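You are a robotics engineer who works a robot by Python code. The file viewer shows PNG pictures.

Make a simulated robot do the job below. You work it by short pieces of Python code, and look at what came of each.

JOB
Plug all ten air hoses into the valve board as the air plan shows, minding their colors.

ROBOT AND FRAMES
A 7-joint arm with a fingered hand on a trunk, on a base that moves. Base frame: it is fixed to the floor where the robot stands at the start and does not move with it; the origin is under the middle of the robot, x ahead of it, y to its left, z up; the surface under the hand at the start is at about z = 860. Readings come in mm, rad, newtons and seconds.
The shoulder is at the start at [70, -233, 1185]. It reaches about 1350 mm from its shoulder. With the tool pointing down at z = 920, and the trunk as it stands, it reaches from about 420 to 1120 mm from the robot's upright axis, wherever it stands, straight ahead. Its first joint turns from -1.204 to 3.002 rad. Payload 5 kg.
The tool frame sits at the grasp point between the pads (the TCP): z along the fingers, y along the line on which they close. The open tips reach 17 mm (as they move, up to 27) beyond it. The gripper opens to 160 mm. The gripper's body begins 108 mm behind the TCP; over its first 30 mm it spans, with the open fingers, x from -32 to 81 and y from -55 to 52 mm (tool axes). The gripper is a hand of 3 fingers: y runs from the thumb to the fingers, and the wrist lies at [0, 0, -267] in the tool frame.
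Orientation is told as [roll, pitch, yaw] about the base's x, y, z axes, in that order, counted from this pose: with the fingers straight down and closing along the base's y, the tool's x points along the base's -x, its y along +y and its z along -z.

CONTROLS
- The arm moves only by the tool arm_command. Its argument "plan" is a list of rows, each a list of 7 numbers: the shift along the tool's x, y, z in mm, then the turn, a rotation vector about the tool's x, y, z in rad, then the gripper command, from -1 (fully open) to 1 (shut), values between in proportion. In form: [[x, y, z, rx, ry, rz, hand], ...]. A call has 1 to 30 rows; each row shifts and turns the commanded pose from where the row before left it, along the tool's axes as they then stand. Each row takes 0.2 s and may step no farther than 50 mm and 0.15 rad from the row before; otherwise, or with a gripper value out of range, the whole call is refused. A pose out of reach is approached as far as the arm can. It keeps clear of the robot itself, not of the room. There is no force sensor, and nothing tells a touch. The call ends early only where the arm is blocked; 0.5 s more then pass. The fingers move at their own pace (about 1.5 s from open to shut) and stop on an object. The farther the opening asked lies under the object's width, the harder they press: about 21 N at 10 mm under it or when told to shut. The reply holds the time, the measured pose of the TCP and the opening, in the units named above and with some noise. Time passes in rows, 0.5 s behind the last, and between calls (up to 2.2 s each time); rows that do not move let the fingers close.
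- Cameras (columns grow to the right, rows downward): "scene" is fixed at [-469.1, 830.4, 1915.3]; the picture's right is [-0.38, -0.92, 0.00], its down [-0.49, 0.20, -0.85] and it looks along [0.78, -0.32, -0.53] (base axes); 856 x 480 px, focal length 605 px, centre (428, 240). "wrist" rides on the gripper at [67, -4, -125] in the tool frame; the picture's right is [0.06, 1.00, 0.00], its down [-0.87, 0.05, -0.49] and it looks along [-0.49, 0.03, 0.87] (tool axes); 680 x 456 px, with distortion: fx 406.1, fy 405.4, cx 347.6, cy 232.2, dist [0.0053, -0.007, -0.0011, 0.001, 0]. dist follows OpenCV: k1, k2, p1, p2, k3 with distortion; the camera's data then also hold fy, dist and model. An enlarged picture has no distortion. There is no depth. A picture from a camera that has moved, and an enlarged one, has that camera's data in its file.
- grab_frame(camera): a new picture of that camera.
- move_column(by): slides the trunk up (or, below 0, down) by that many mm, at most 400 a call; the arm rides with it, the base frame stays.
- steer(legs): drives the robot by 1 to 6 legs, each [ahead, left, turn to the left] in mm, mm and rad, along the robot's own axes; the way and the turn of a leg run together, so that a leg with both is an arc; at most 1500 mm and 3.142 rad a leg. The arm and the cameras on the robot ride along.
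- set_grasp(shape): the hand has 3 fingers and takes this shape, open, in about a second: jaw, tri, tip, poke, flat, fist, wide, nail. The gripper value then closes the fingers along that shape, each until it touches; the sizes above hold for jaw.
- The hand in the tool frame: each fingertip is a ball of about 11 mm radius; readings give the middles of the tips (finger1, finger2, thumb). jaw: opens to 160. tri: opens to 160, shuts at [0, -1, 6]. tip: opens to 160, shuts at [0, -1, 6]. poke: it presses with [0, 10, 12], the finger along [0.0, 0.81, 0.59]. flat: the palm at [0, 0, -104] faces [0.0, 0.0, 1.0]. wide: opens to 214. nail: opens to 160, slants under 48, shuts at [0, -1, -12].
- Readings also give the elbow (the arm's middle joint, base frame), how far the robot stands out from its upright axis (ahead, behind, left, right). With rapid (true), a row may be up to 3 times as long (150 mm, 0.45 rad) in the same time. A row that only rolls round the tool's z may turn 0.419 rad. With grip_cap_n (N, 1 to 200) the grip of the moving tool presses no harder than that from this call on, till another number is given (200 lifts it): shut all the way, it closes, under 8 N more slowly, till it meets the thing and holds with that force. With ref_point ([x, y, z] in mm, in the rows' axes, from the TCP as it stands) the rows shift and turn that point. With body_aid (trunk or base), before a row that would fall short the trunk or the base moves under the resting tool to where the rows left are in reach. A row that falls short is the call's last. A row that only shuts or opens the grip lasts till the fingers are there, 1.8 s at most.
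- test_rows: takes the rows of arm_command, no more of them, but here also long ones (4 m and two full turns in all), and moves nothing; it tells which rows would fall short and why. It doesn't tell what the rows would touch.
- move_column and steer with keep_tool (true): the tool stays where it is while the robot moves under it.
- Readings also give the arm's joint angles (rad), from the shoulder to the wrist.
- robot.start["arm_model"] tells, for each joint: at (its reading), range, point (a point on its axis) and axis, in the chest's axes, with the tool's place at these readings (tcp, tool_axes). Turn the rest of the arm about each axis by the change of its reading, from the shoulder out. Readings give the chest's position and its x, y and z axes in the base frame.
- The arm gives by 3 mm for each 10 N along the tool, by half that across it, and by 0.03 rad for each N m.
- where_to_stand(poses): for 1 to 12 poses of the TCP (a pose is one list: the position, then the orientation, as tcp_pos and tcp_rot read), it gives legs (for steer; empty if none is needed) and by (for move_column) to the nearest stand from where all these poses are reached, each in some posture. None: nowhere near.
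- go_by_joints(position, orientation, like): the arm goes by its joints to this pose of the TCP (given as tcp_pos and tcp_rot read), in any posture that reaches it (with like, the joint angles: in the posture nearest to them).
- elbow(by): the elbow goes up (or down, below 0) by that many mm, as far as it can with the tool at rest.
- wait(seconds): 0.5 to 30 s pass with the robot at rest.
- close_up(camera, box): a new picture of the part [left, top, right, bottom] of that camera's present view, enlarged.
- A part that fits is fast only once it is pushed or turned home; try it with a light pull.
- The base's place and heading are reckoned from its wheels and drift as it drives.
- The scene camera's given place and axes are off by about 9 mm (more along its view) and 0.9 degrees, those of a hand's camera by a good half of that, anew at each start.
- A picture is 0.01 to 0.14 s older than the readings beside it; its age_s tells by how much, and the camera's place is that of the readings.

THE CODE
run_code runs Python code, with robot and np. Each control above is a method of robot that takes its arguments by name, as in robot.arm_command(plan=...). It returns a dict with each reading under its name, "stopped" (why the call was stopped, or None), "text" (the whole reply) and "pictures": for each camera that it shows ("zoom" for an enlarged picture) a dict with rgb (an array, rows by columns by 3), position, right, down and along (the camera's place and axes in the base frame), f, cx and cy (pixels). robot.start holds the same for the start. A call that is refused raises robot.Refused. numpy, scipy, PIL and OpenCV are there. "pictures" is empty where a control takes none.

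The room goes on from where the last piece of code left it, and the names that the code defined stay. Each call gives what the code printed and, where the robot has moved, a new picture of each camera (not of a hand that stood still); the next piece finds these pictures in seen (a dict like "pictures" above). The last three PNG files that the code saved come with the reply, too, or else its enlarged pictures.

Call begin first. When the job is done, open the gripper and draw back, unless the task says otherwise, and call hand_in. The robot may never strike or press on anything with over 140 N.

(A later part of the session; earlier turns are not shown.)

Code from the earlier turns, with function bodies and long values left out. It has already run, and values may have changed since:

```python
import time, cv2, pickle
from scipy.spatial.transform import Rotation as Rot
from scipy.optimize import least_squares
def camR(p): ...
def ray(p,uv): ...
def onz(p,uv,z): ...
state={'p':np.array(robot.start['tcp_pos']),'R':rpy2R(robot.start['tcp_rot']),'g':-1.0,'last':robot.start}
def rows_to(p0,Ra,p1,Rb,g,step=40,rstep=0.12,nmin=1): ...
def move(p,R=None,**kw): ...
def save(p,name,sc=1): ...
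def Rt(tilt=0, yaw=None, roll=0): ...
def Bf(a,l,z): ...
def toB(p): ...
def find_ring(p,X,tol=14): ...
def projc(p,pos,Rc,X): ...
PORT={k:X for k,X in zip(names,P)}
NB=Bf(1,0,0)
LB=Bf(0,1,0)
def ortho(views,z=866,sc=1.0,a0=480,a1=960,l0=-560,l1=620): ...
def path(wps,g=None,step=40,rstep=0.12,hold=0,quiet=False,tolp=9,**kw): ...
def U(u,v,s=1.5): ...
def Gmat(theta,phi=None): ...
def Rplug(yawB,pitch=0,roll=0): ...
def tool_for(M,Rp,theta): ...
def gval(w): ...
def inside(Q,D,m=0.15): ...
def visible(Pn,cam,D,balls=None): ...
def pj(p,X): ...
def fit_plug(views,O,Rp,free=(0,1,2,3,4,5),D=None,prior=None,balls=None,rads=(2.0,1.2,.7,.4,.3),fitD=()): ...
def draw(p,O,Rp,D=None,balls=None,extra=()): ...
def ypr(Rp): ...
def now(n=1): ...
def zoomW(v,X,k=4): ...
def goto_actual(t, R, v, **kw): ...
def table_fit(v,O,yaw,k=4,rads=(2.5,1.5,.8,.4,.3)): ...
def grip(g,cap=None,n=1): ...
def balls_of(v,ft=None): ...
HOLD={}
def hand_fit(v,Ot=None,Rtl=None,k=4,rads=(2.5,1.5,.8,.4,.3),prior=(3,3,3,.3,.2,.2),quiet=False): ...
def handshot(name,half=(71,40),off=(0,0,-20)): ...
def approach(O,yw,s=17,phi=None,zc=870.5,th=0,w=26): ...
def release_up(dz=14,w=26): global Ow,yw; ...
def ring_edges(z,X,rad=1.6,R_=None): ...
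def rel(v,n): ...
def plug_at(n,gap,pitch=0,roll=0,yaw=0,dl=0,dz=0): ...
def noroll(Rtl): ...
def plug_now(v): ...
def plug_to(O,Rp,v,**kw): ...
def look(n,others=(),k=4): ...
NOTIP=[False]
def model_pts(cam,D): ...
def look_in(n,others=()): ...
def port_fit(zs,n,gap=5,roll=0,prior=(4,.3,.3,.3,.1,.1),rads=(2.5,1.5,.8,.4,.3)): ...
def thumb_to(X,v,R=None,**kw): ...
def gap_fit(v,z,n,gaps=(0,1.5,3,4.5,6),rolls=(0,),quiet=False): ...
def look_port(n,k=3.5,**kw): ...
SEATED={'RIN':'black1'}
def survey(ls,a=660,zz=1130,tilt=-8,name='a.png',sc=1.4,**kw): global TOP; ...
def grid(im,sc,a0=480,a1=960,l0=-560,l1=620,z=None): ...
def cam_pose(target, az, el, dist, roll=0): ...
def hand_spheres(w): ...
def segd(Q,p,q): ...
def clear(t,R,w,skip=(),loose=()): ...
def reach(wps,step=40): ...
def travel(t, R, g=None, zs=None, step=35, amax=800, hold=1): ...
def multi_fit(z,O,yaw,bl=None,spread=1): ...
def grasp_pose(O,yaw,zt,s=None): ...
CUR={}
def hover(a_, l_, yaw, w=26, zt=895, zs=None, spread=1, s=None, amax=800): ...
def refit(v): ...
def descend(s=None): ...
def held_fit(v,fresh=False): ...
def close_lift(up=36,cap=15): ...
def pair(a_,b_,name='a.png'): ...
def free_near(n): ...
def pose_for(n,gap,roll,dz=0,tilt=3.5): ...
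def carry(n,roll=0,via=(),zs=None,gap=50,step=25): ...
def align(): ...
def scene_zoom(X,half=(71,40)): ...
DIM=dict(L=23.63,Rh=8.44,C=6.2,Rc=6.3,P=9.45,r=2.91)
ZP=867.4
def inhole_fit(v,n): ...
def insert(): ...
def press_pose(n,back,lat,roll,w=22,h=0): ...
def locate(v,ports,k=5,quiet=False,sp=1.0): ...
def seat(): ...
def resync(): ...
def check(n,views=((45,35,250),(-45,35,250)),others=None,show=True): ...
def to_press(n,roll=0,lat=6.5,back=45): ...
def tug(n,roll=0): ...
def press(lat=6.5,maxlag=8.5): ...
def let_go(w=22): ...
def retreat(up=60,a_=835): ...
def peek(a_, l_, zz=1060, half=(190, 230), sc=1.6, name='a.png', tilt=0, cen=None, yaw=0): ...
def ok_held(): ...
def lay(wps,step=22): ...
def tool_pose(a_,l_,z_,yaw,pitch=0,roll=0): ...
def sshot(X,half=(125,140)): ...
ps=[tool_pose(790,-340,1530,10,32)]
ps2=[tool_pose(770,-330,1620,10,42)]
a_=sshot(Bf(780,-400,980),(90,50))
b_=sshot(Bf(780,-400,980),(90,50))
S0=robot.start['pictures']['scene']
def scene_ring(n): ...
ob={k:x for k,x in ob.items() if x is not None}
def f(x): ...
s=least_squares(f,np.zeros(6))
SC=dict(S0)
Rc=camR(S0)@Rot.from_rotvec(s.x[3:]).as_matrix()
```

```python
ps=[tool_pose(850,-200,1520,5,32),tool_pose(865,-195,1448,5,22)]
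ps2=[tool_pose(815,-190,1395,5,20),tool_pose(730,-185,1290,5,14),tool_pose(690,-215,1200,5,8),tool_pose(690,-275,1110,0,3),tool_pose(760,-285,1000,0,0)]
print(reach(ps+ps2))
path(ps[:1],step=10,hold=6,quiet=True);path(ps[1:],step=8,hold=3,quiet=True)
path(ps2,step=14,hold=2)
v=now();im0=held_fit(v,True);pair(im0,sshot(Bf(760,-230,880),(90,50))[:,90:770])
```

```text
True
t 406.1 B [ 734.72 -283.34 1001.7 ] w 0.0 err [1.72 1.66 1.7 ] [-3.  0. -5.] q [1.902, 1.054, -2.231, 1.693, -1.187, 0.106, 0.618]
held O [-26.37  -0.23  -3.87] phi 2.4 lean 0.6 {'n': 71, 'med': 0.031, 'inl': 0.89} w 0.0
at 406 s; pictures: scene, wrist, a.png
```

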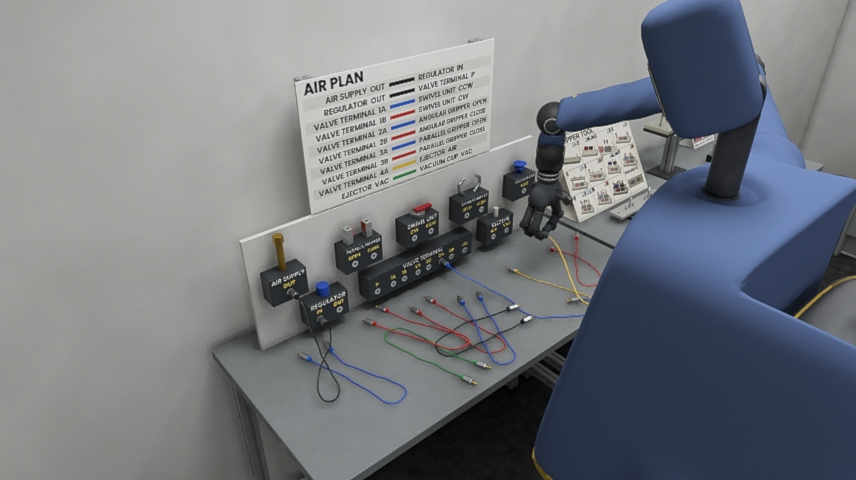

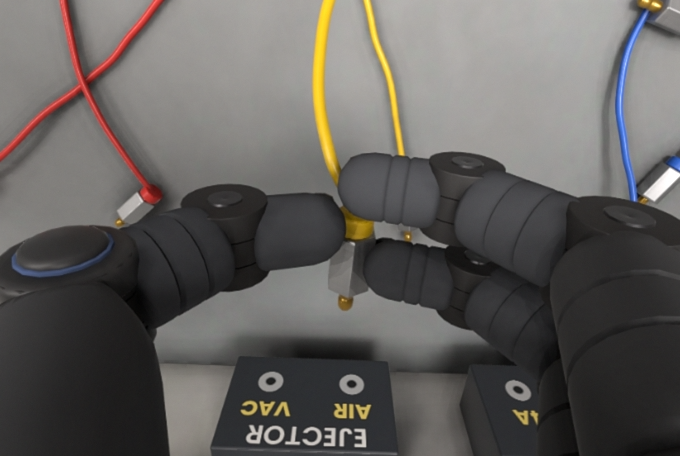

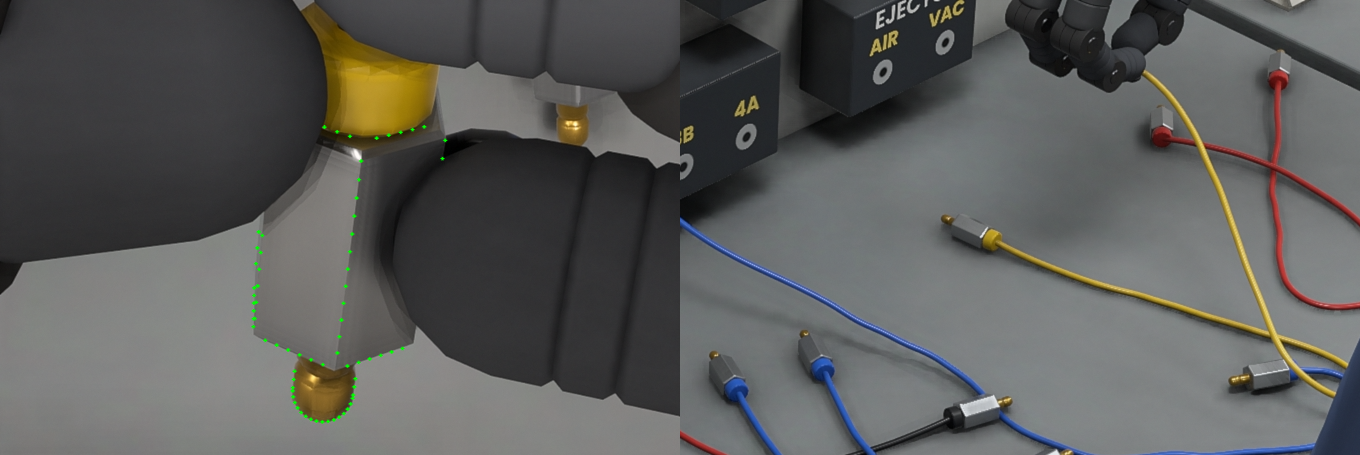

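```python
def plug_in(n,roll=0,**kw):
    im0=carry(n,roll,**kw)
    if not ok_held(): print('BAD HOLD');pair(im0,im0);return False
    im0=align()
    if not ok_held() or np.hypot(*CUR['e'][1:])>2: print('BAD ALIGN');pair(im0,im0);return False
    a_,b_=seat();pair(im0,b_)
    print(SEATED.get(n));return n in SEATED
if plug_in('EAIR'):
    retreat();v=peek(680,-400,zz=1090,name='b.png',half=(190,200))
```

```text
clear at detent {'blocks': 8.2} open {'blocks': 8.5}
locate [('EAIR', 90), ('EVAC', 90)] d [ 1.39 -0.37 -0.69] [-0.73  0.77  0.51] res 0.021
held O [-26.33  -0.35  -3.75] phi 2.7 lean 0.7 {'n': 70, 'med': 0.029, 'inl': 0.89} w 0.0
  tip-port [-49.12  -1.42  16.1 ] ypr [-0.47  2.86 -0.26] tool tilt 3.5
held O [-26.2   -0.39  -3.92] phi 2.7 lean 0.7 {'n': 72, 'med': 0.029, 'inl': 0.92} w 0.0
  tip-port [-12.88  -1.06  -0.62] ypr [ 0.09  2.56 -0.05] tool tilt 3.3
held O [-25.96  -0.38  -4.09] phi 2.6 lean 1.2 {'n': 72, 'med': 0.026, 'inl': 0.89} w 0.0
  tip-port [-4.46  1.12 -0.7 ] ypr [0.14 2.36 0.3 ] tool tilt 3.6
held O [-26.3   -0.41  -3.92] phi 2.7 lean 0.3 {'n': 72, 'med': 0.029, 'inl': 0.92} w 0.0
  tip-port [-2.12  0.27  1.4 ] ypr [-0.28  3.25  0.06] tool tilt 3.6
  hex front [-7.48 -0.24 -0.46] slid -1.1 {'n': 47, 'med': 0.031, 'inl': 0.87} lag [ 1.17  1.13 -3.35]
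  hex front [-6.33 -0.17 -0.62] slid -0.9 {'n': 48, 'med': 0.026, 'inl': 0.85} lag [ 3.13  0.97 -3.2 ]
EAIR hex front [-8.86 -0.24  1.81] ypr [ 0.28 -1.29 -0.3 ] {'n': 110, 'med': 0.055, 'inl': 0.78} tool [ 886.41 -273.63  913.47] lag [-0.14  0.42 -3.34]
SLID OUT
None
at 416 s; pictures: scene, wrist, a.png
```

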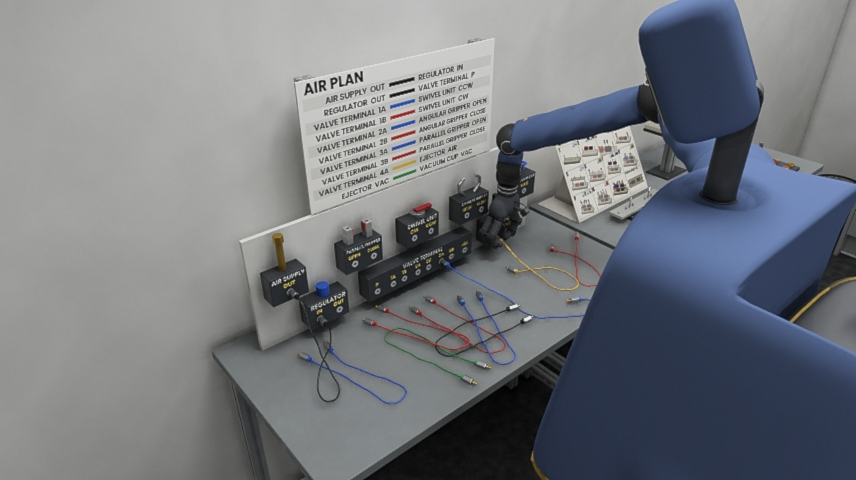

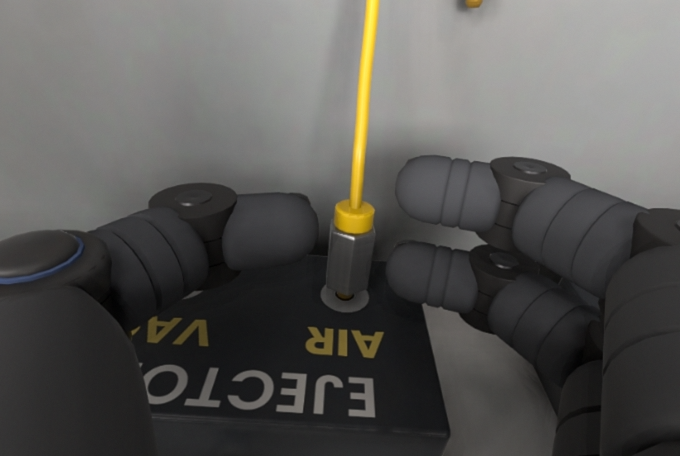

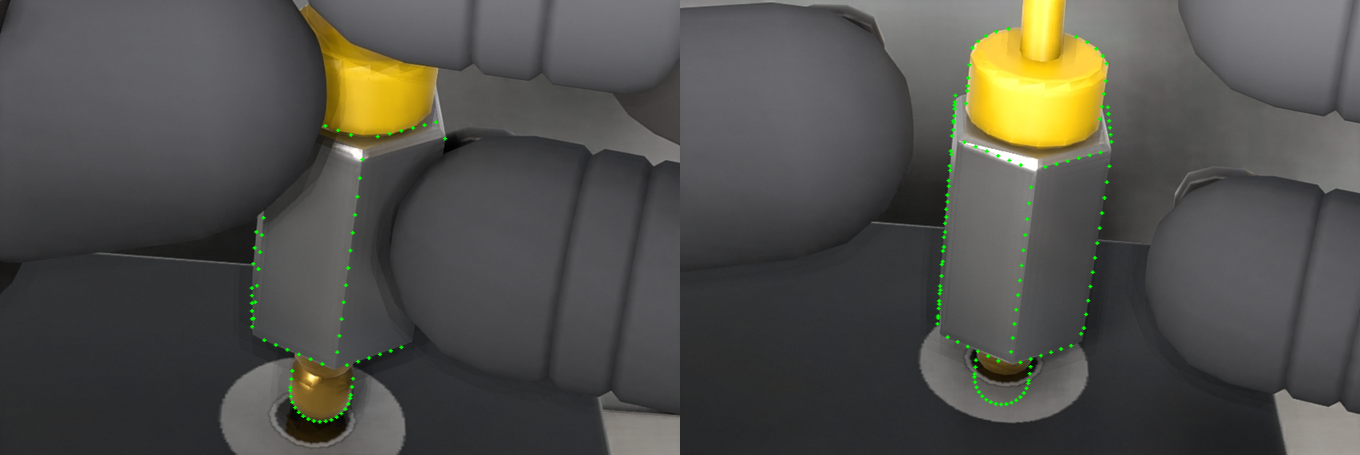

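```python
def fit_plug(views,O,Rp,free=(0,1,2,3,4,5),D=None,prior=None,balls=None,rads=(2.0,1.2,.7,.4,.3),axes=None):
    D=dict(DIM if D is None else D);O=np.array(O,float);Rp=Rp.copy();O0,R0_=O.copy(),Rp.copy();AX=R0_ if axes is None else axes
    for rad in rads:
        obs=[]
        for p in views:
            cam=Rp.T@(p['position']-O);Pn,Tn,Wn,Kd=model_pts(cam,D)
            ok=visible(Pn,cam,D,None if balls is None else [(Rp.T@(b_-O),rb) for b_,rb in balls])
            sc=p['f']/np.linalg.norm(cam);Rc=camR(p)
            uv=pj(p,O+Pn@Rp.T);t=pj(p,O+(Pn+.2*Tn)@Rp.T)-uv;t/=np.linalg.norm(t,axis=1)[:,None];nn=np.c_[-t[:,1],t[:,0]]
            H,Wd=p['rgb'].shape[:2];ok&=(uv[:,0]>4)&(uv[:,0]<Wd-5)&(uv[:,1]>4)&(uv[:,1]<H-5)
            ss=np.arange(-rad*sc-1,rad*sc+1.01,.5)
            im=np.sqrt(cv2.GaussianBlur(p['rgb'].astype(np.float32),(0,0),max(.8,.06*rad*sc))+10)
            prof=0
            for k in (-1,0,1):
                q=(uv[:,None]+nn[:,None]*ss[None,:,None]+t[:,None]*k*.25*sc).astype(np.float32)
                prof=prof+cv2.remap(im,q[...,0],q[...,1],cv2.INTER_LINEAR,borderMode=cv2.BORDER_REPLICATE)/3
            gr=np.linalg.norm(prof[:,2:]-prof[:,:-2],axis=2);s2=ss[1:-1]
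            j=np.argmax(gr*np.exp(-.5*(s2/(rad*sc))**2),1);j=np.clip(j,1,len(s2)-2);I=np.arange(len(j))
            a_,b_,c_=gr[I,j-1],gr[I,j],gr[I,j+1];off=s2[j]+.5*np.clip(.5*(a_-c_)/(a_-2*b_+c_-1e-9),-1,1)
            obs.append((p,Rc,Pn,uv+nn*off[:,None],nn,Wn*np.minimum(1,b_/.35)*ok,sc))
        def app(x):
            d=np.zeros(6);d[list(free)]=x
            return O+AX@d[:3],Rot.from_rotvec(AX@d[3:]/20).as_matrix()@Rp
        def res(x):
            O2,R2=app(x)
            return np.concatenate([((projc(p,p['position'],Rc,O2+Pn@R2.T)-tg)*nn).sum(1)/sc for p,Rc,Pn,tg,nn,w,sc in obs])
        def pri(x):
            if prior is None: return np.zeros(0)
            O2,R2=app(x);return np.r_[AX.T@(O2-O0),AX.T@Rot.from_matrix(R2@R0_.T).as_rotvec()]/np.array(prior)*.1
        w=np.concatenate([o[5] for o in obs]);c=max(.08,rad*.25);x=np.zeros(len(free));I_=np.eye(len(free))*1e-3
        e0,p0=res(x),pri(x);J=np.array([(res(d)-e0)/1e-3 for d in I_]).T;Jp=np.array([(pri(d)-p0)/1e-3 for d in I_]).T
        for it in range(12):
            e=e0+J@x;cc=c*(3 if it==0 else 1);ww=w/(1+w*(e/cc)**2)
            x=-np.linalg.solve(J.T@(J*ww[:,None])+Jp.T@Jp+1e-6*np.eye(len(free)),J.T@(ww*e0)+Jp.T@p0)
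        e=res(x);O,Rp=app(x)
    e=e[w>.2]
    if len(e)==0: return O,Rp,D,dict(n=0,med=9,inl=0)
    return O,Rp,D,dict(n=len(e),med=round(float(np.median(np.abs(e))),3),inl=round(float(np.mean(np.abs(e)<.15)),2))
def gap_fit(v,z,n,gaps=(0,1.5,3,4.5,6),rolls=(0,),quiet=False):
    best=None;NOTIP[0]=True;bl=balls_of(v)
    try:
        for g_ in gaps:
          for ro in rolls:
            O,Rp,D,q=fit_plug([z],PORT[n]-NB*g_,Rplug(0,1,ro),free=(0,1,3,4,5),prior=(3,.3,1,.3,.02,.05),balls=bl,rads=(1.2,.7,.4,.3),axes=Rplug(0))
            sc=q['inl']*q['n']
            if best is None or sc>best[0]: best=(sc,O,Rp,q)
    finally: NOTIP[0]=False
    _,O,Rp,q=best
    if not quiet: print(n,'hex front',toB(O-PORT[n]),'ypr',ypr(Rp),q)
    return -toB(O-PORT[n])[0],draw(z,O,Rp,balls=bl),O,Rp
v,im0,gap=look_port('EAIR',gaps=(4.5,6,7.5,9),rolls=(0,));CUR.update(v=v,gap=gap)
if gap<8: im1=press();pair(im0,im1)
else: save(im0,'a.png')
```

```text
EAIR hex front [-7.16 -0.08  0.  ] ypr [ 0.38 -0.26 -2.82] {'n': 109, 'med': 0.078, 'inl': 0.72}
clear at home {'blocks': 28.9}
gap 7.2 ball [-50.18   5.55  -0.26]
  gap 6.6  ball back 43.1  lag 8.4
  gap 6.9  ball back 42.6  lag 9.7
EAIR hex front [-6.52 -0.33  0.  ] ypr [ 1.39  0.11 -5.16] {'n': 109, 'med': 0.061, 'inl': 0.73}
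at 422 s; pictures: scene, wrist, a.png
```

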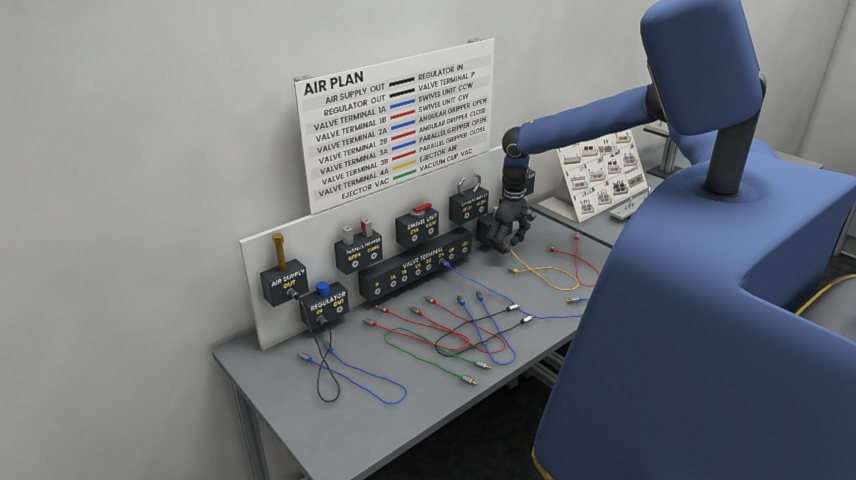

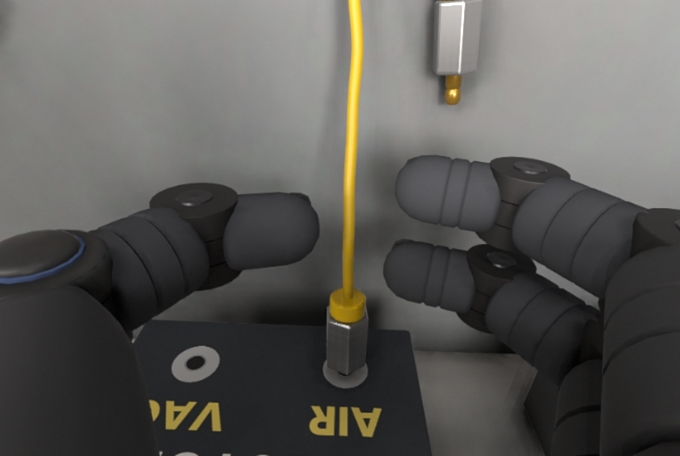

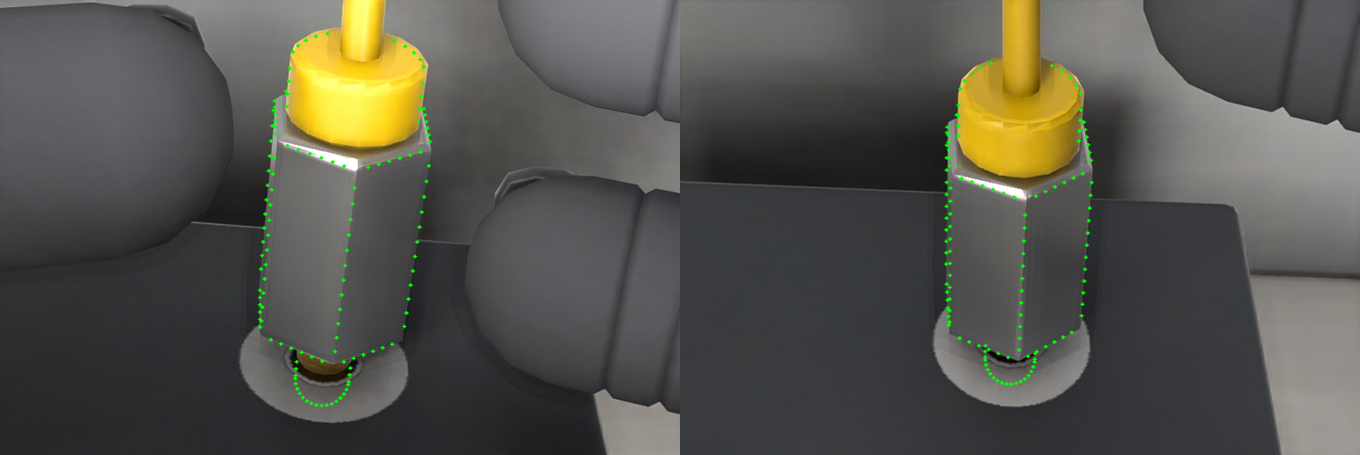

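```python
FB=np.array([-15,21.7,-11.8])
def wiggle(load=5.0,amp=2.5,lat=6.5):
    n,v,gap,roll=CUR['n'],CUR['v'],CUR['gap'],CUR['roll'];ro=CUR.get('hexroll',0);Rp=Rplug(0,0,roll)
    goto_actual(*press_pose(n,gap+42,lat,roll),v,step=6,hold=1,quiet=True)
    v=locate(now(),[n],quiet=True);ball=v['t']+v['R']@FB;b=(PORT[n]-ball)@NB;lag0=toB(state['p']-v['t'])[0];print('ball',Rp.T@(ball-PORT[n]))
    p0=state['p']+NB*(b-(gap+36.5)+load)
    move(p0,step=2.5,hold=1,quiet=True,tolp=15)
    for d in ((0,0),(0,1),(-1,0),(0,-1),(1,0),(0,0)):
        move(p0+(Rp[:,1]*d[0]+Rp[:,2]*d[1])*amp,hold=1,quiet=True,tolp=15)
        v,im,g_=look_port(n,gaps=(1.5,3.5,5.5,7),rolls=(ro,ro+20,ro-20),quiet=True);lag=toB(state['p']-v['t'])[0]-lag0
        print('  ',d,'gap %.1f'%g_,'ball',Rp.T@(v['t']+v['R']@FB-PORT[n]),'lag %.1f'%lag)
        if g_<gap-.8: p0=p0+NB*(gap-g_)*.8;gap=g_
        if g_<2.5 and lag>3: break
    path([(state['p']-NB*(lag+6),None,6),(state['p']-NB*(lag+8)+Rp[:,1]*13,None,7)],hold=1,quiet=True,tolp=15)
    v,im2,gap=look_port(n,gaps=(1,2.5,5.5,7),rolls=(ro,ro+20,ro-20));CUR.update(v=v,gap=gap)
    if gap<2.5: SEATED[n]=round(float(gap),2)
    return im,im2
pair(*wiggle())
```

```text
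ball [-49.32   5.77  -0.72]
   (0, 0) gap 5.2 ball [-42.71   4.66  -1.02] lag 4.5
   (0, 1) gap 2.6 ball [-41.1    5.     1.68] lag 3.9
   (-1, 0) gap 1.7 ball [-39.21   3.68  -0.11] lag 4.2
EAIR hex front [-1.18 -0.36  0.  ] ypr [ 2.67  2.3  -5.05] {'n': 109, 'med': 0.063, 'inl': 0.75}
at 428 s; pictures: scene, wrist, a.png
```

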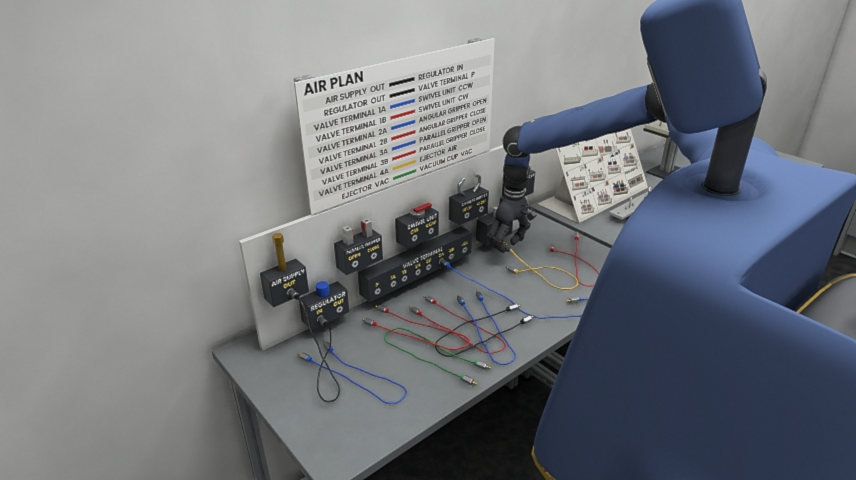

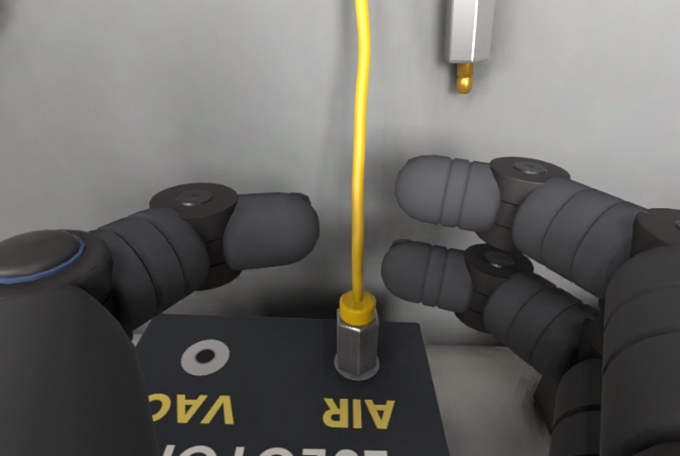

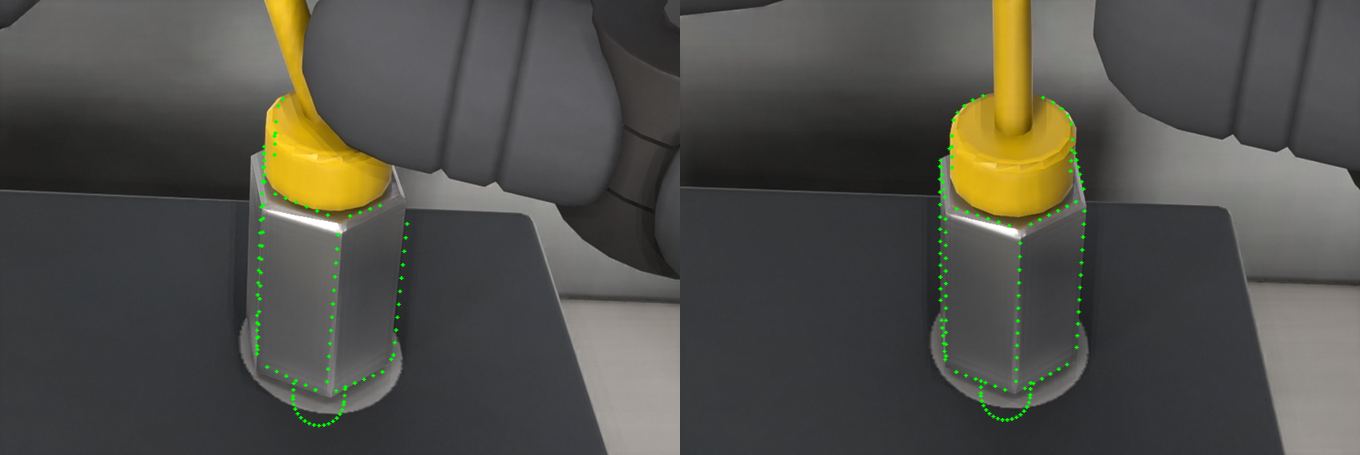

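```python
def wiggle(load=5.0,amp=2.5,lat=6.5,full=False,seq=((0,0),(0,1),(-1,0),(0,-1),(1,0),(0,0))):
    n,v,gap,roll=CUR['n'],CUR['v'],CUR['gap'],CUR['roll'];ro=CUR.get('hexroll',0);Rp=Rplug(0,0,roll)
    goto_actual(*press_pose(n,gap+42,lat,roll),v,step=6,hold=1,quiet=True)
    v=locate(now(),[n],quiet=True);ball=v['t']+v['R']@FB;b=(PORT[n]-ball)@NB;lag0=toB(state['p']-v['t'])[0]
    p0=state['p']+NB*(b-(gap+36.5)+load)
    move(p0,step=2.5,hold=1,quiet=True,tolp=15)
    for d in seq:
        move(p0+(Rp[:,1]*d[0]+Rp[:,2]*d[1])*amp,hold=1,quiet=True,tolp=15)
        v,im,g_=look_port(n,gaps=(1.2,3.5,5.5,7),rolls=(ro,ro+20,ro-20),quiet=True);lag=toB(state['p']-v['t'])[0]-lag0
        print('  ',d,'gap %.1f'%g_,'ball',Rp.T@(v['t']+v['R']@FB-PORT[n]),'lag %.1f'%lag)
        if g_<gap-.8: p0=p0+NB*(gap-g_)*.8;gap=g_
        if g_<2.5 and lag>3 and not full: break
    path([(state['p']-NB*(lag+6),None,6),(state['p']-NB*(lag+8)+Rp[:,1]*13,None,7)],hold=1,quiet=True,tolp=15)
    v,im2,gap=look_port(n,gaps=(1,2.5,5.5,7),rolls=(ro,ro+20,ro-20));CUR.update(v=v,gap=gap)
    if gap<2.5: SEATED[n]=round(float(gap),2)
    return im,im2
wiggle(load=6.5,full=True)
retreat();pair(*check('EAIR'))
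```

```text
(0, 0) gap 0.8 ball [-37.68   7.61  -1.75] lag 6.3
   (0, 1) gap 3.7 ball [-37.33   7.64  -0.56] lag 6.0
   (-1, 0) gap 3.7 ball [-37.5    7.46  -1.67] lag 6.1
   (0, -1) gap 0.7 ball [-37.33   8.54  -3.76] lag 5.9
   (1, 0) gap 0.7 ball [-37.18  10.35  -2.24] lag 5.8
   (0, 0) gap 0.7 ball [-37.12   8.18  -1.67] lag 5.7
EAIR hex front [-0.56 -0.14  0.  ] ypr [ 1.41  1.28 -6.82] {'n': 109, 'med': 0.081, 'inl': 0.75}
CHECK EAIR [-0.57 -0.17  0.03] [ 1.13 -0.29 -5.99] {'n': 217, 'med': 0.095, 'inl': 0.63} rear [-30.39  -0.76   0.18]
at 443 s; pictures: scene, wrist, a.png
```

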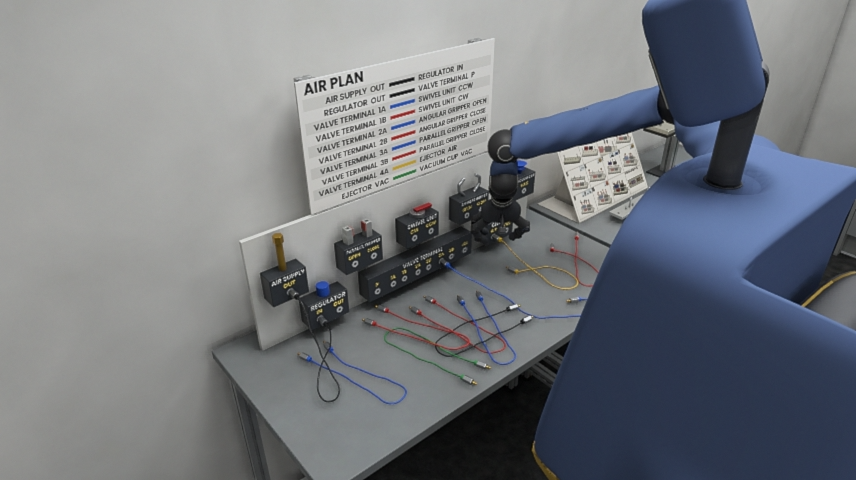

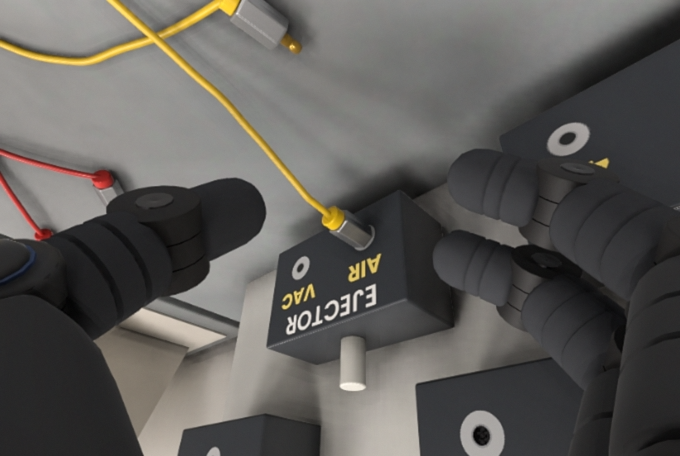

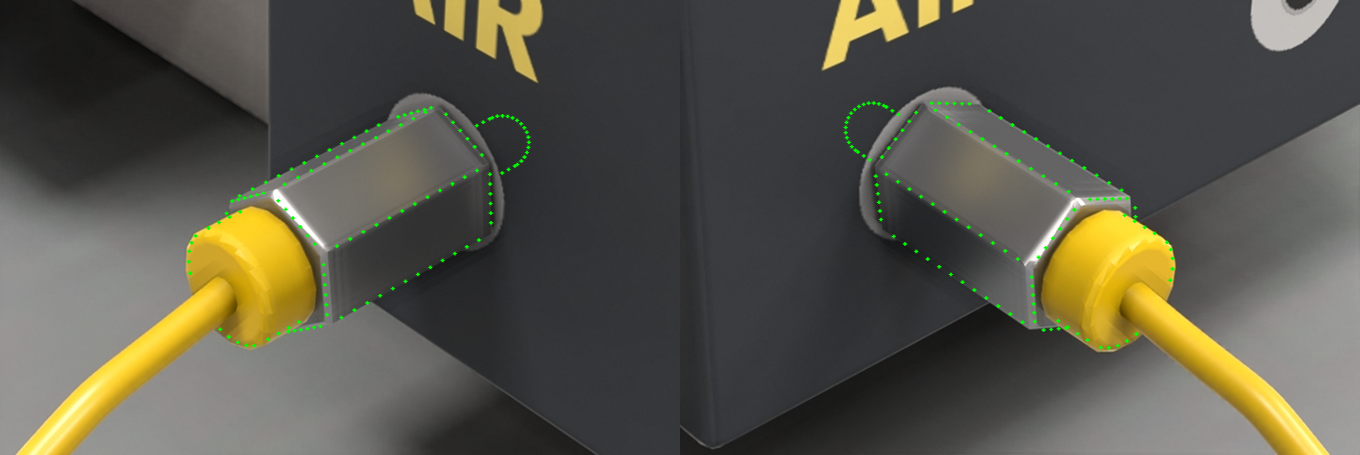

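```python
def home(load=5.0,lat=6.5,amp=2.5,placed=False):
    n,v,gap,roll=CUR['n'],CUR['v'],CUR['gap'],CUR['roll'];ro=CUR.get('hexroll',0);Rp=Rplug(0,0,roll);rolls=(ro,ro+20,ro-20)
    if not placed:
        back=gap+44;b=(PORT[n]-(v['t']+v['R']@FB))@NB
        t1,R1=press_pose(n,back,lat,roll);off=state['p']-v['t'];Rc=R1@v['R'].T@state['R']
        c=clear(*press_pose(n,37,lat,roll),22,skip=[n])
        if min(c.values())<6: print('clear at home',c)
        path([(state['p']-NB*max(0,back-b+1),None,12),(t1+off-NB*1,Rc,6)],hold=1,quiet=True)
        v=locate(now(),[n],quiet=True)
    goto_actual(*press_pose(n,gap+42,lat,roll),v,step=6,hold=1,quiet=True)
    v,im,gap=look_port(n,gaps=(1.2,3.5,5.5,7,9),rolls=rolls,quiet=True)
    ball=v['t']+v['R']@FB;b=(PORT[n]-ball)@NB;lag0=toB(state['p']-v['t'])[0];print('before: gap %.1f ball'%gap,Rp.T@(ball-PORT[n]))
    if gap>8.5: CUR.update(v=v,gap=gap);print('GAP TOO LARGE');return im
    p0=state['p']+NB*(b-(gap+36.5)+load);move(p0,step=2.5,hold=1,quiet=True,tolp=15)
    seq=[(0,0),(0,1),(-1,0),(0,-1),(1,0)]*2;log=[]
    for i,d in enumerate(seq):
        move(p0+(Rp[:,1]*d[0]+Rp[:,2]*d[1])*amp,hold=1,quiet=True,tolp=15)
        v=locate(now(),[n],quiet=True);b=(PORT[n]-(v['t']+v['R']@FB))@NB;lag=toB(state['p']-v['t'])[0]-lag0
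        log.append('%.1f/%.1f'%(b,lag))
        if b<38.6: break
        p0=p0+NB*float(np.clip(load+1+(i>4)-lag,0,3.5))
    p0=p0+NB*float(np.clip(6.3-lag,-1,3.5))
    path([(p0+(Rp[:,1]*d[0]+Rp[:,2]*d[1])*amp,None) for d in ((0,0),(0,0),(0,1),(0,1),(-1,0),(-1,0),(0,-1),(0,-1),(1,0),(1,0),(0,0))],hold=1,quiet=True,tolp=15)
    v=locate(now(),[n],quiet=True);b=(PORT[n]-(v['t']+v['R']@FB))@NB;lag=toB(state['p']-v['t'])[0]-lag0
    print('  ball back/lag',' '.join(log),'end %.1f/%.1f'%(b,lag))
    path([(state['p']-NB*(lag+6),None,6),(state['p']-NB*(lag+8)+Rp[:,1]*13,None,7)],hold=1,quiet=True,tolp=15)
    v,im2,gap=look_port(n,gaps=(.6,2.5,5.5),rolls=rolls);CUR.update(v=v,gap=gap)
    if gap<1.6: SEATED[n]=round(float(gap),2)
    return im2
def seat():
    im0=insert()
    if CUR['gap']>7.5: print('NOT IN');return im0,im0
    if CUR['gap']>5.4:
        move(state['p']+NB*1.5,hold=1,quiet=True);CUR['v']=locate(now(),[CUR['n']],quiet=True)
    im0=let_go()
    if CUR['gap']>8.2: print('SLID OUT');return im0,im0
    return im0,home()
def pose_for(n,gap,roll,dz=0,tilt=3.0):
    H=noroll(HOLD['R']);lean=np.degrees(np.arcsin(H[2,0]))
    pitch=float(np.clip(tilt-lean,0,2.0))
    O,Rp=plug_at(n,gap,pitch=0,roll=0,dz=dz);tip=O+Rp[:,0]*(DIM['P']+DIM['r'])
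    Rp=Rplug(0,0,roll)@Rot.from_euler('y',-pitch,degrees=True).as_matrix();O=tip-Rp[:,0]*(DIM['P']+DIM['r'])
    R=Rp@H.T;return O-R@HOLD['O'],R
move(Bf(800,-200,1000),Rt(0),quiet=True)
CUR['hexroll']=0;to_press('3A');im=home(placed=True);save(im,'b.png')
retreat();v=peek(690,-400,zz=1090,half=(200,200),cen=690)
```

```text
3A hex front [-1.73 -0.14  0.  ] ypr [ 1.28 -0.65 -5.66] {'n': 103, 'med': 0.046, 'inl': 0.83}
before: gap 1.3 ball [-43.64   6.31   0.17]
  ball back/lag 37.6/4.5 end 36.9/5.4
3A hex front [-1.07 -0.14  0.  ] ypr [ 1.42  1.46 -6.7 ] {'n': 109, 'med': 0.04, 'inl': 0.83}
at 463 s; pictures: scene, wrist, b.png, a.png
```

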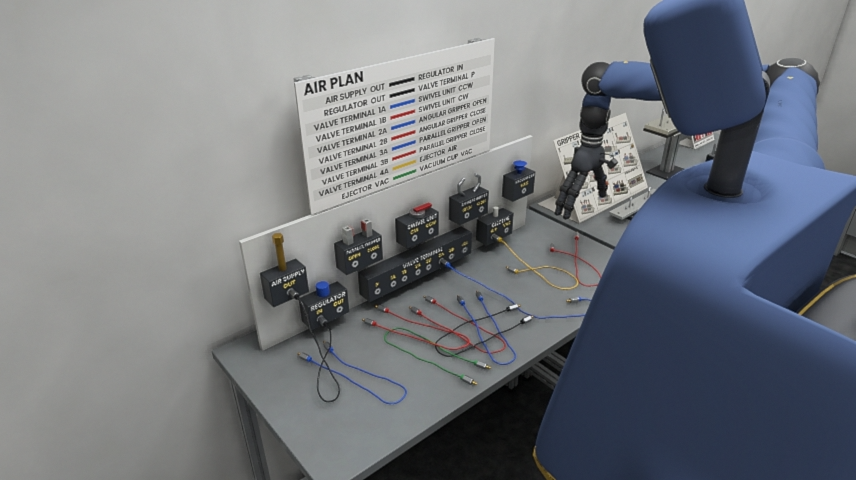

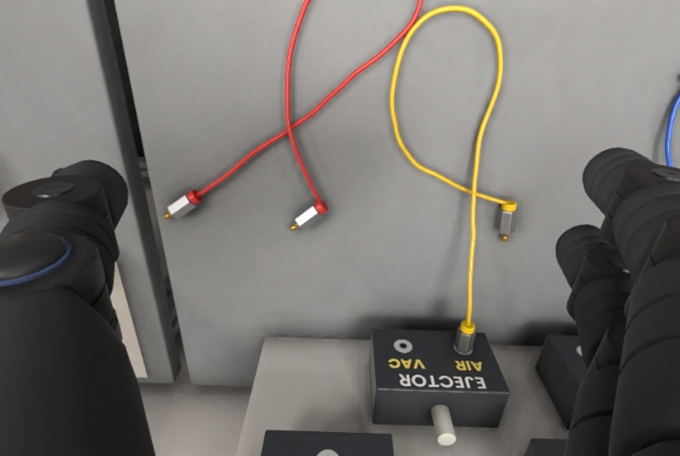

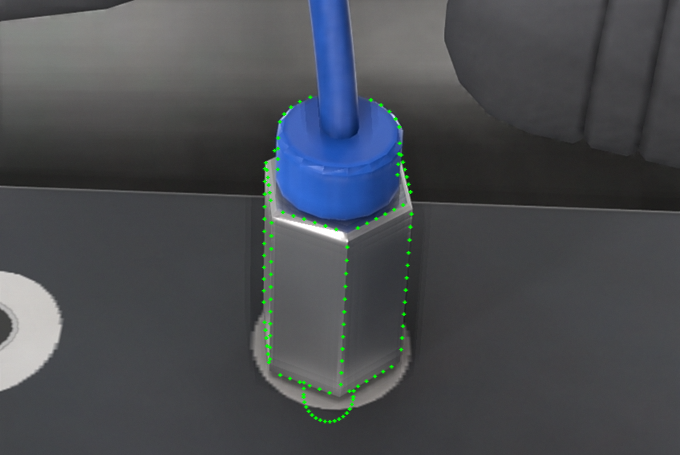

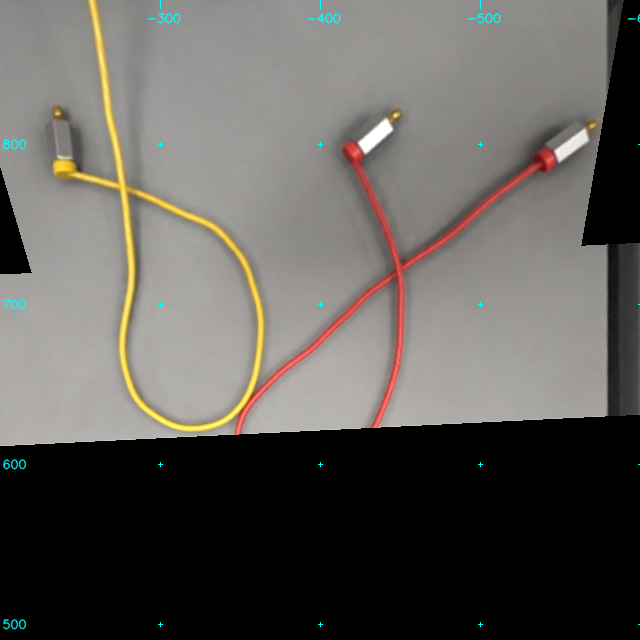

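```python
for uv in ((580,222),(531,203),(648,188)): print(uv,toB(onz(SC,uv,862)))
b=toB(onz(SC,(580,222),862));o,d=ray(SC,(556,140));print('top-left if same l',toB(o+d*((b[1]-o@LB)/(d@LB))))
t,R=grasp_pose(Bf(808,-565,ZP),-58,858);S_=hand_spheres(26);Q=toB(t+S_[:,:3]@R.T);i=np.argmin(Q[:,1]-S_[:,3]);print('rightmost',Q[i],S_[i,3])
print(reach([(t+[0,0,140],R),(t,R)]))
```

```text
(580, 222) [ 855.11 -643.11  862.  ]
(531, 203) [1062.16 -619.93  862.  ]
(648, 188) [  850.96 -1056.41   862.  ]
top-left if same l [ 997.74 -643.11 1124.23]
rightmost [ 795.34 -542.84 1125.  ] 55.0
True
at 463 s; pictures: scene, wrist
```

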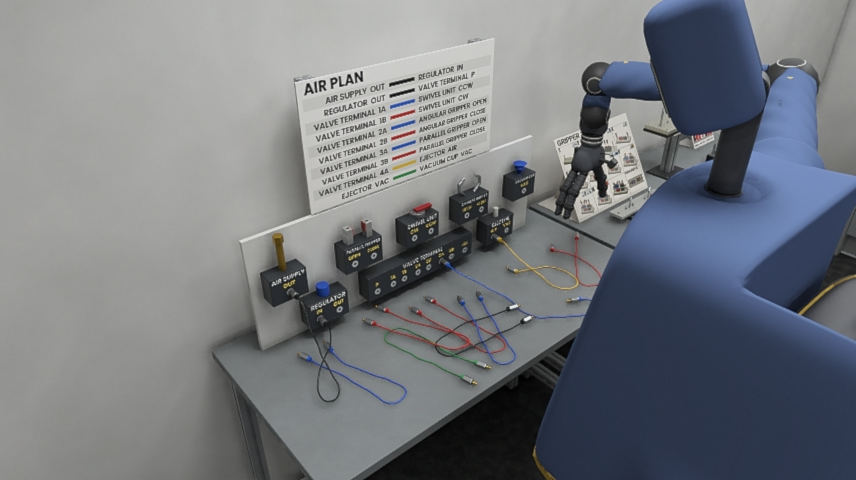

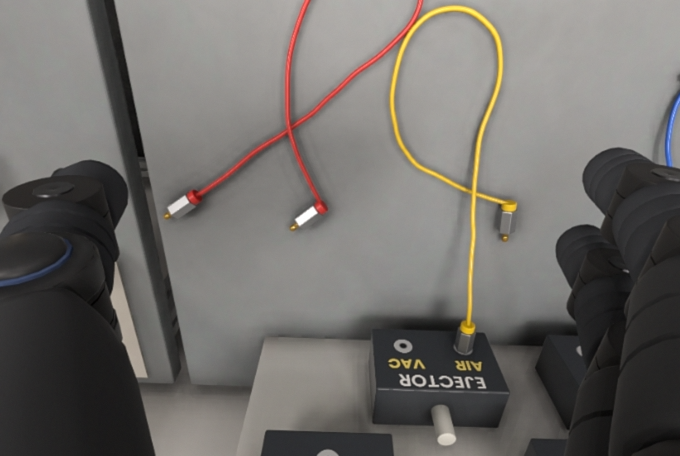

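```python
grip(gval(24),n=2)
im0=hover(808,-565,-58,w=24,zs=1000,spread=1.3)
if CUR['q']['inl']>.62 and CUR['q']['n']>100:
    im0=descend();im1=close_lift();pair(im0,im1)
else: save(im0,'a.png')
```

```text
grip w 23.3 [[14.4, 21.4, -10.8], [-14.8, 23.0, -10.3], [0.2, -23.7, -12.6]] [ 687.86 -398.23 1092.9 ]
clear at grasp {'blocks': 86.9}
plug [ 805.97 -561.79  867.4 ] [-53.64   0.3    2.82] {'n': 127, 'med': 0.081, 'inl': 0.7}
down: O in tool [-26.42  -2.42  -8.33] tcp z 859.2 {'n': 117, 'med': 0.114, 'inl': 0.66}
held O [-28.06  -2.6   -2.29] phi 4.6 lean 0.8 {'n': 75, 'med': 0.069, 'inl': 0.8} w 2.4
[[15.7, 7.3, -11.4], [-15.2, 13.1, -12.0], [0.2, -16.4, -13.4]]
at 476 s; pictures: scene, wrist, a.png
```

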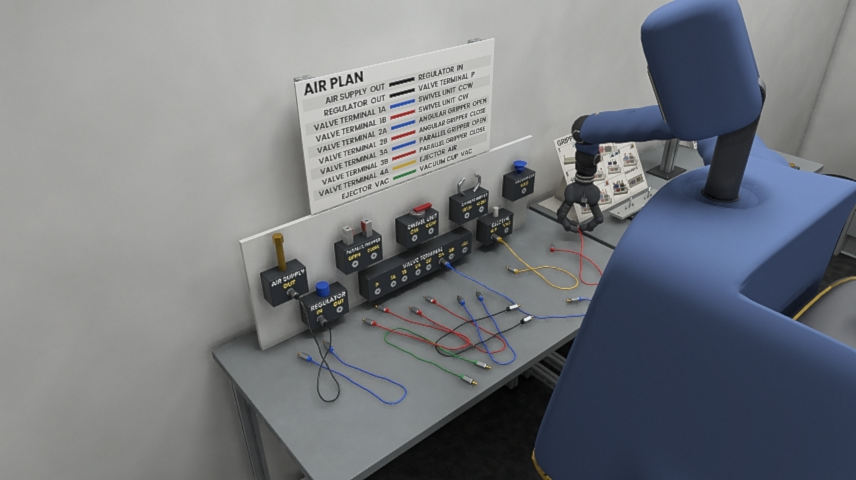

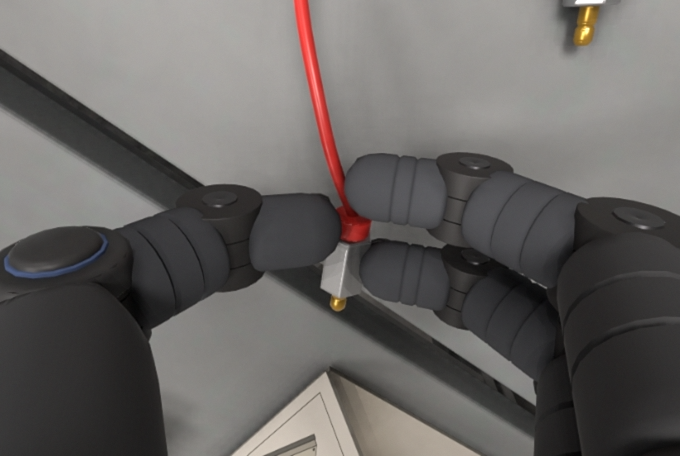

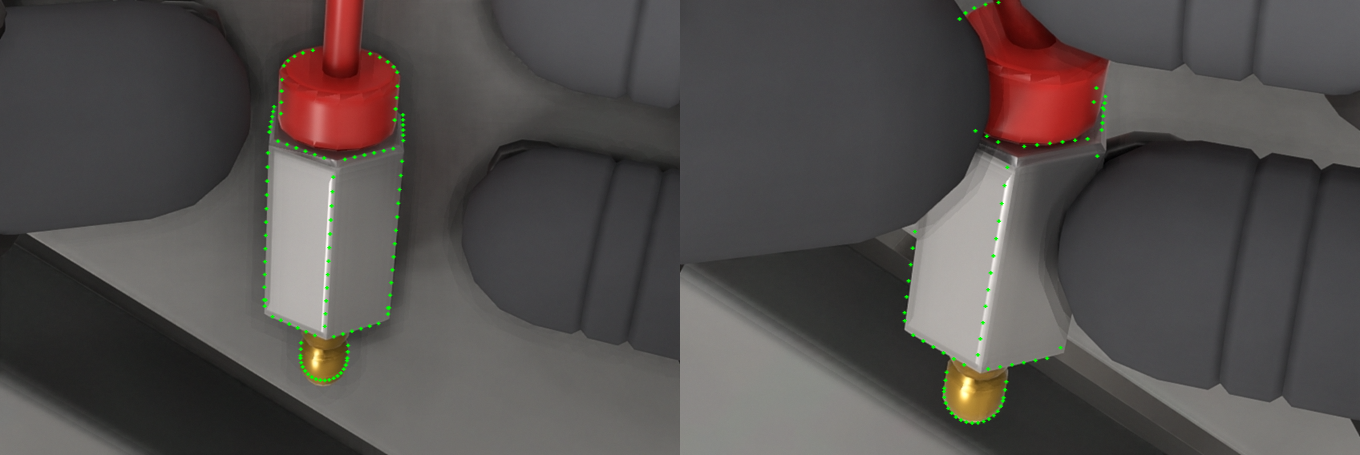

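```python
up=[tool_pose(790,-530,1000,-40),tool_pose(760,-470,1250,-15,15),tool_pose(740,-440,1540,0,38)]
dn=[tool_pose(645,-455,1520,0,40),tool_pose(645,-455,1448,0,36)]
ly=[tool_pose(655,-395,1385,0,30),tool_pose(680,-295,1280,0,20),tool_pose(730,-200,1160,0,10),tool_pose(790,-140,1040,0,0)]
if reach(up+dn+ly):
    path(up,step=14,hold=5);save(sshot(Bf(700,-440,1050),(125,100)),'a.png')
```

```text
REACH would fall short: row 4, 5, 6, 7 (row 4: joint 1, 5 at its end (1 is at the shoulder); short by 87.0 mm and 0.035 rad; another posture of the arm reaches the last pose; with body_aid the robot looks for a place from which the rows are in reach)
fingertips at the last pose, as now bent (base frame): [[755.0, 94.0, 1054.0], [782.0, 108.0, 1054.0], [776.0, 76.0, 1055.0]]
at 476 s; pictures: scene, wrist
```

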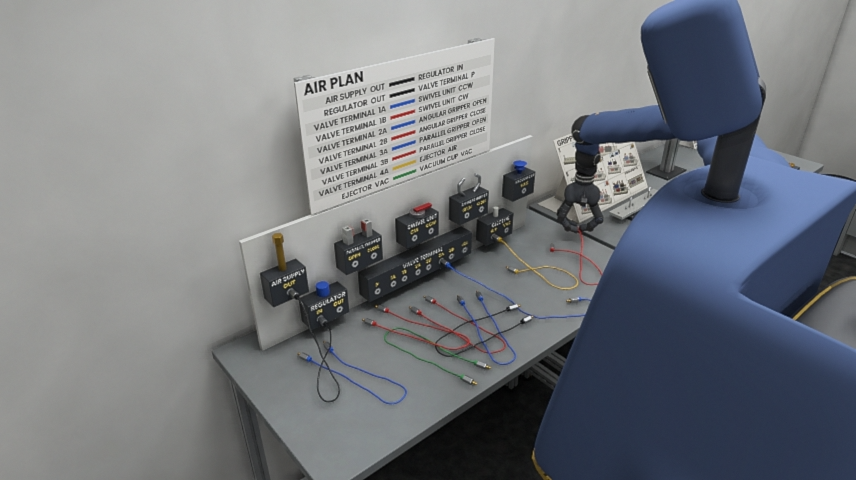

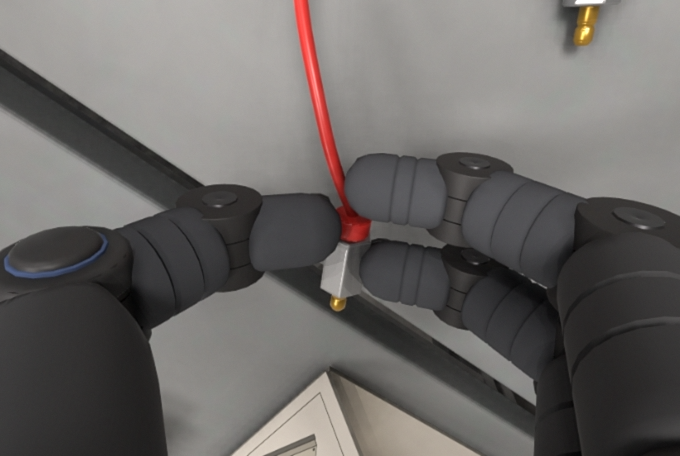

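```python
def reachq(wps):
    rows=[];p,R=state['p'],state['R']
    for p1,R1 in wps:
        R1=R if R1 is None else R1;rows+=rows_to(p,R,np.array(p1,float),R1,state['g'],300,.8);p,R=np.array(p1,float),R1
    tx=robot.test_rows(plan=rows)['text'];return tx.split('\n')[0][:110]
def hang_pose(a_,l_,z_,yaw,pitch):
    # the hose hangs over a_,l_
    y=np.radians(yaw);d=20+38*np.cos(np.radians(pitch))
    return tool_pose(a_+d*np.cos(y),l_+d*np.sin(y),z_,yaw,pitch)
for yw_,pit in ((0,55),(-30,40),(-30,55),(-50,45),(-60,30),(30,45)):
    up=[tool_pose(790,-530,1000,-40),hang_pose(700,-460,1250,-30,20),hang_pose(680,-440,1540,yw_,pit)]
    dn=[hang_pose(590,-455,1520,yw_,pit),hang_pose(590,-455,1455,yw_,pit)]
    ly=[hang_pose(600,-395,1390,yw_,pit*.85),hang_pose(625,-295,1280,yw_*.7,pit*.6),hang_pose(680,-200,1160,yw_*.3,pit*.3),tool_pose(790,-140,1040,0,0)]
    print(yw_,pit,reachq(up+dn+ly))
```

```text
0 55 every row is in reach
-30 40 would fall short: row 3, 4, 5, 6, 7 (row 3: joint 1, 3, 5 at its end (1 is at the shoulder); short by 49.0 mm 
-30 55 would fall short: row 3, 4, 5, 6, 7 (row 3: joint 1, 5 at its end (1 is at the shoulder); short by 49.0 mm and
-50 45 would fall short: row 3, 4, 5, 6, 7 (row 3: joint 3, 5 at its end (1 is at the shoulder); short by 136.0 mm an
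-60 30 would fall short: row 3, 4, 5, 6, 7 (row 3: joint 3, 5 at its end (1 is at the shoulder); short by 168.0 mm an
30 45 would fall short: row 5, 6, 7, 8 (row 5: joint 1, 5 at its end (1 is at the shoulder); short by 72.0 mm and 0.
at 476 s; pictures: scene, wrist
```

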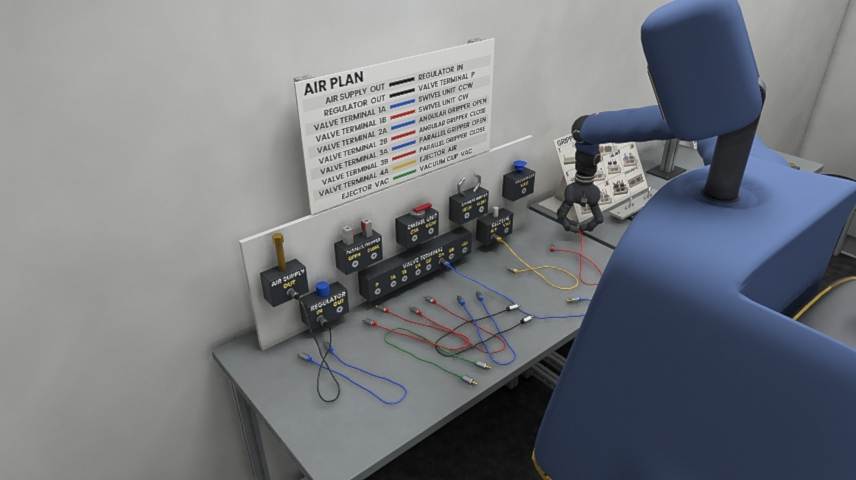

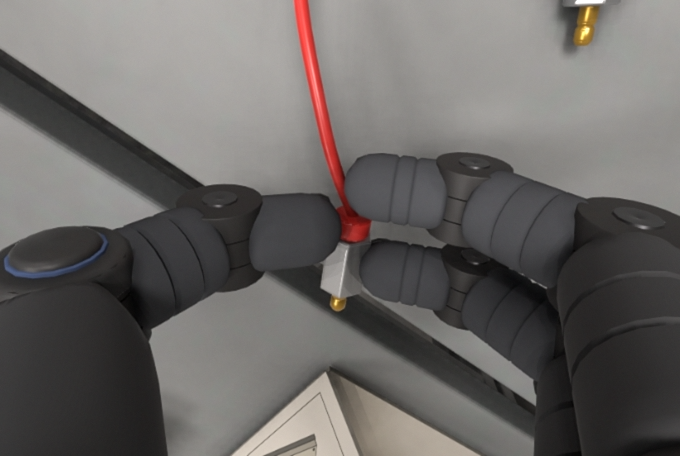

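```python
yw_,pit=0,58
up=[tool_pose(790,-530,1000,-40),hang_pose(700,-460,1250,-15,25),hang_pose(700,-430,1540,yw_,pit)]
dn=[hang_pose(600,-450,1520,yw_,pit),hang_pose(595,-450,1460,yw_,pit)]
ly=[hang_pose(605,-390,1395,yw_,pit*.88),hang_pose(635,-290,1285,0,pit*.62),hang_pose(690,-195,1160,0,pit*.3),tool_pose(790,-140,1040,0,0)]
print(reachq(up+dn+ly))
path(up,step=14,hold=5);save(sshot(Bf(700,-440,1050),(125,100)),'a.png')
```

```text
every row is in reach
t 487.6 B [ 725.23 -431.11 1519.4 ] w 2.0 err [-0.6  -1.11  2.3 ] [-2.  2. -6.] q [2.227, 1.583, -1.545, 1.929, -1.265, -0.124, 0.33]
at 488 s; pictures: scene, wrist, a.png
```

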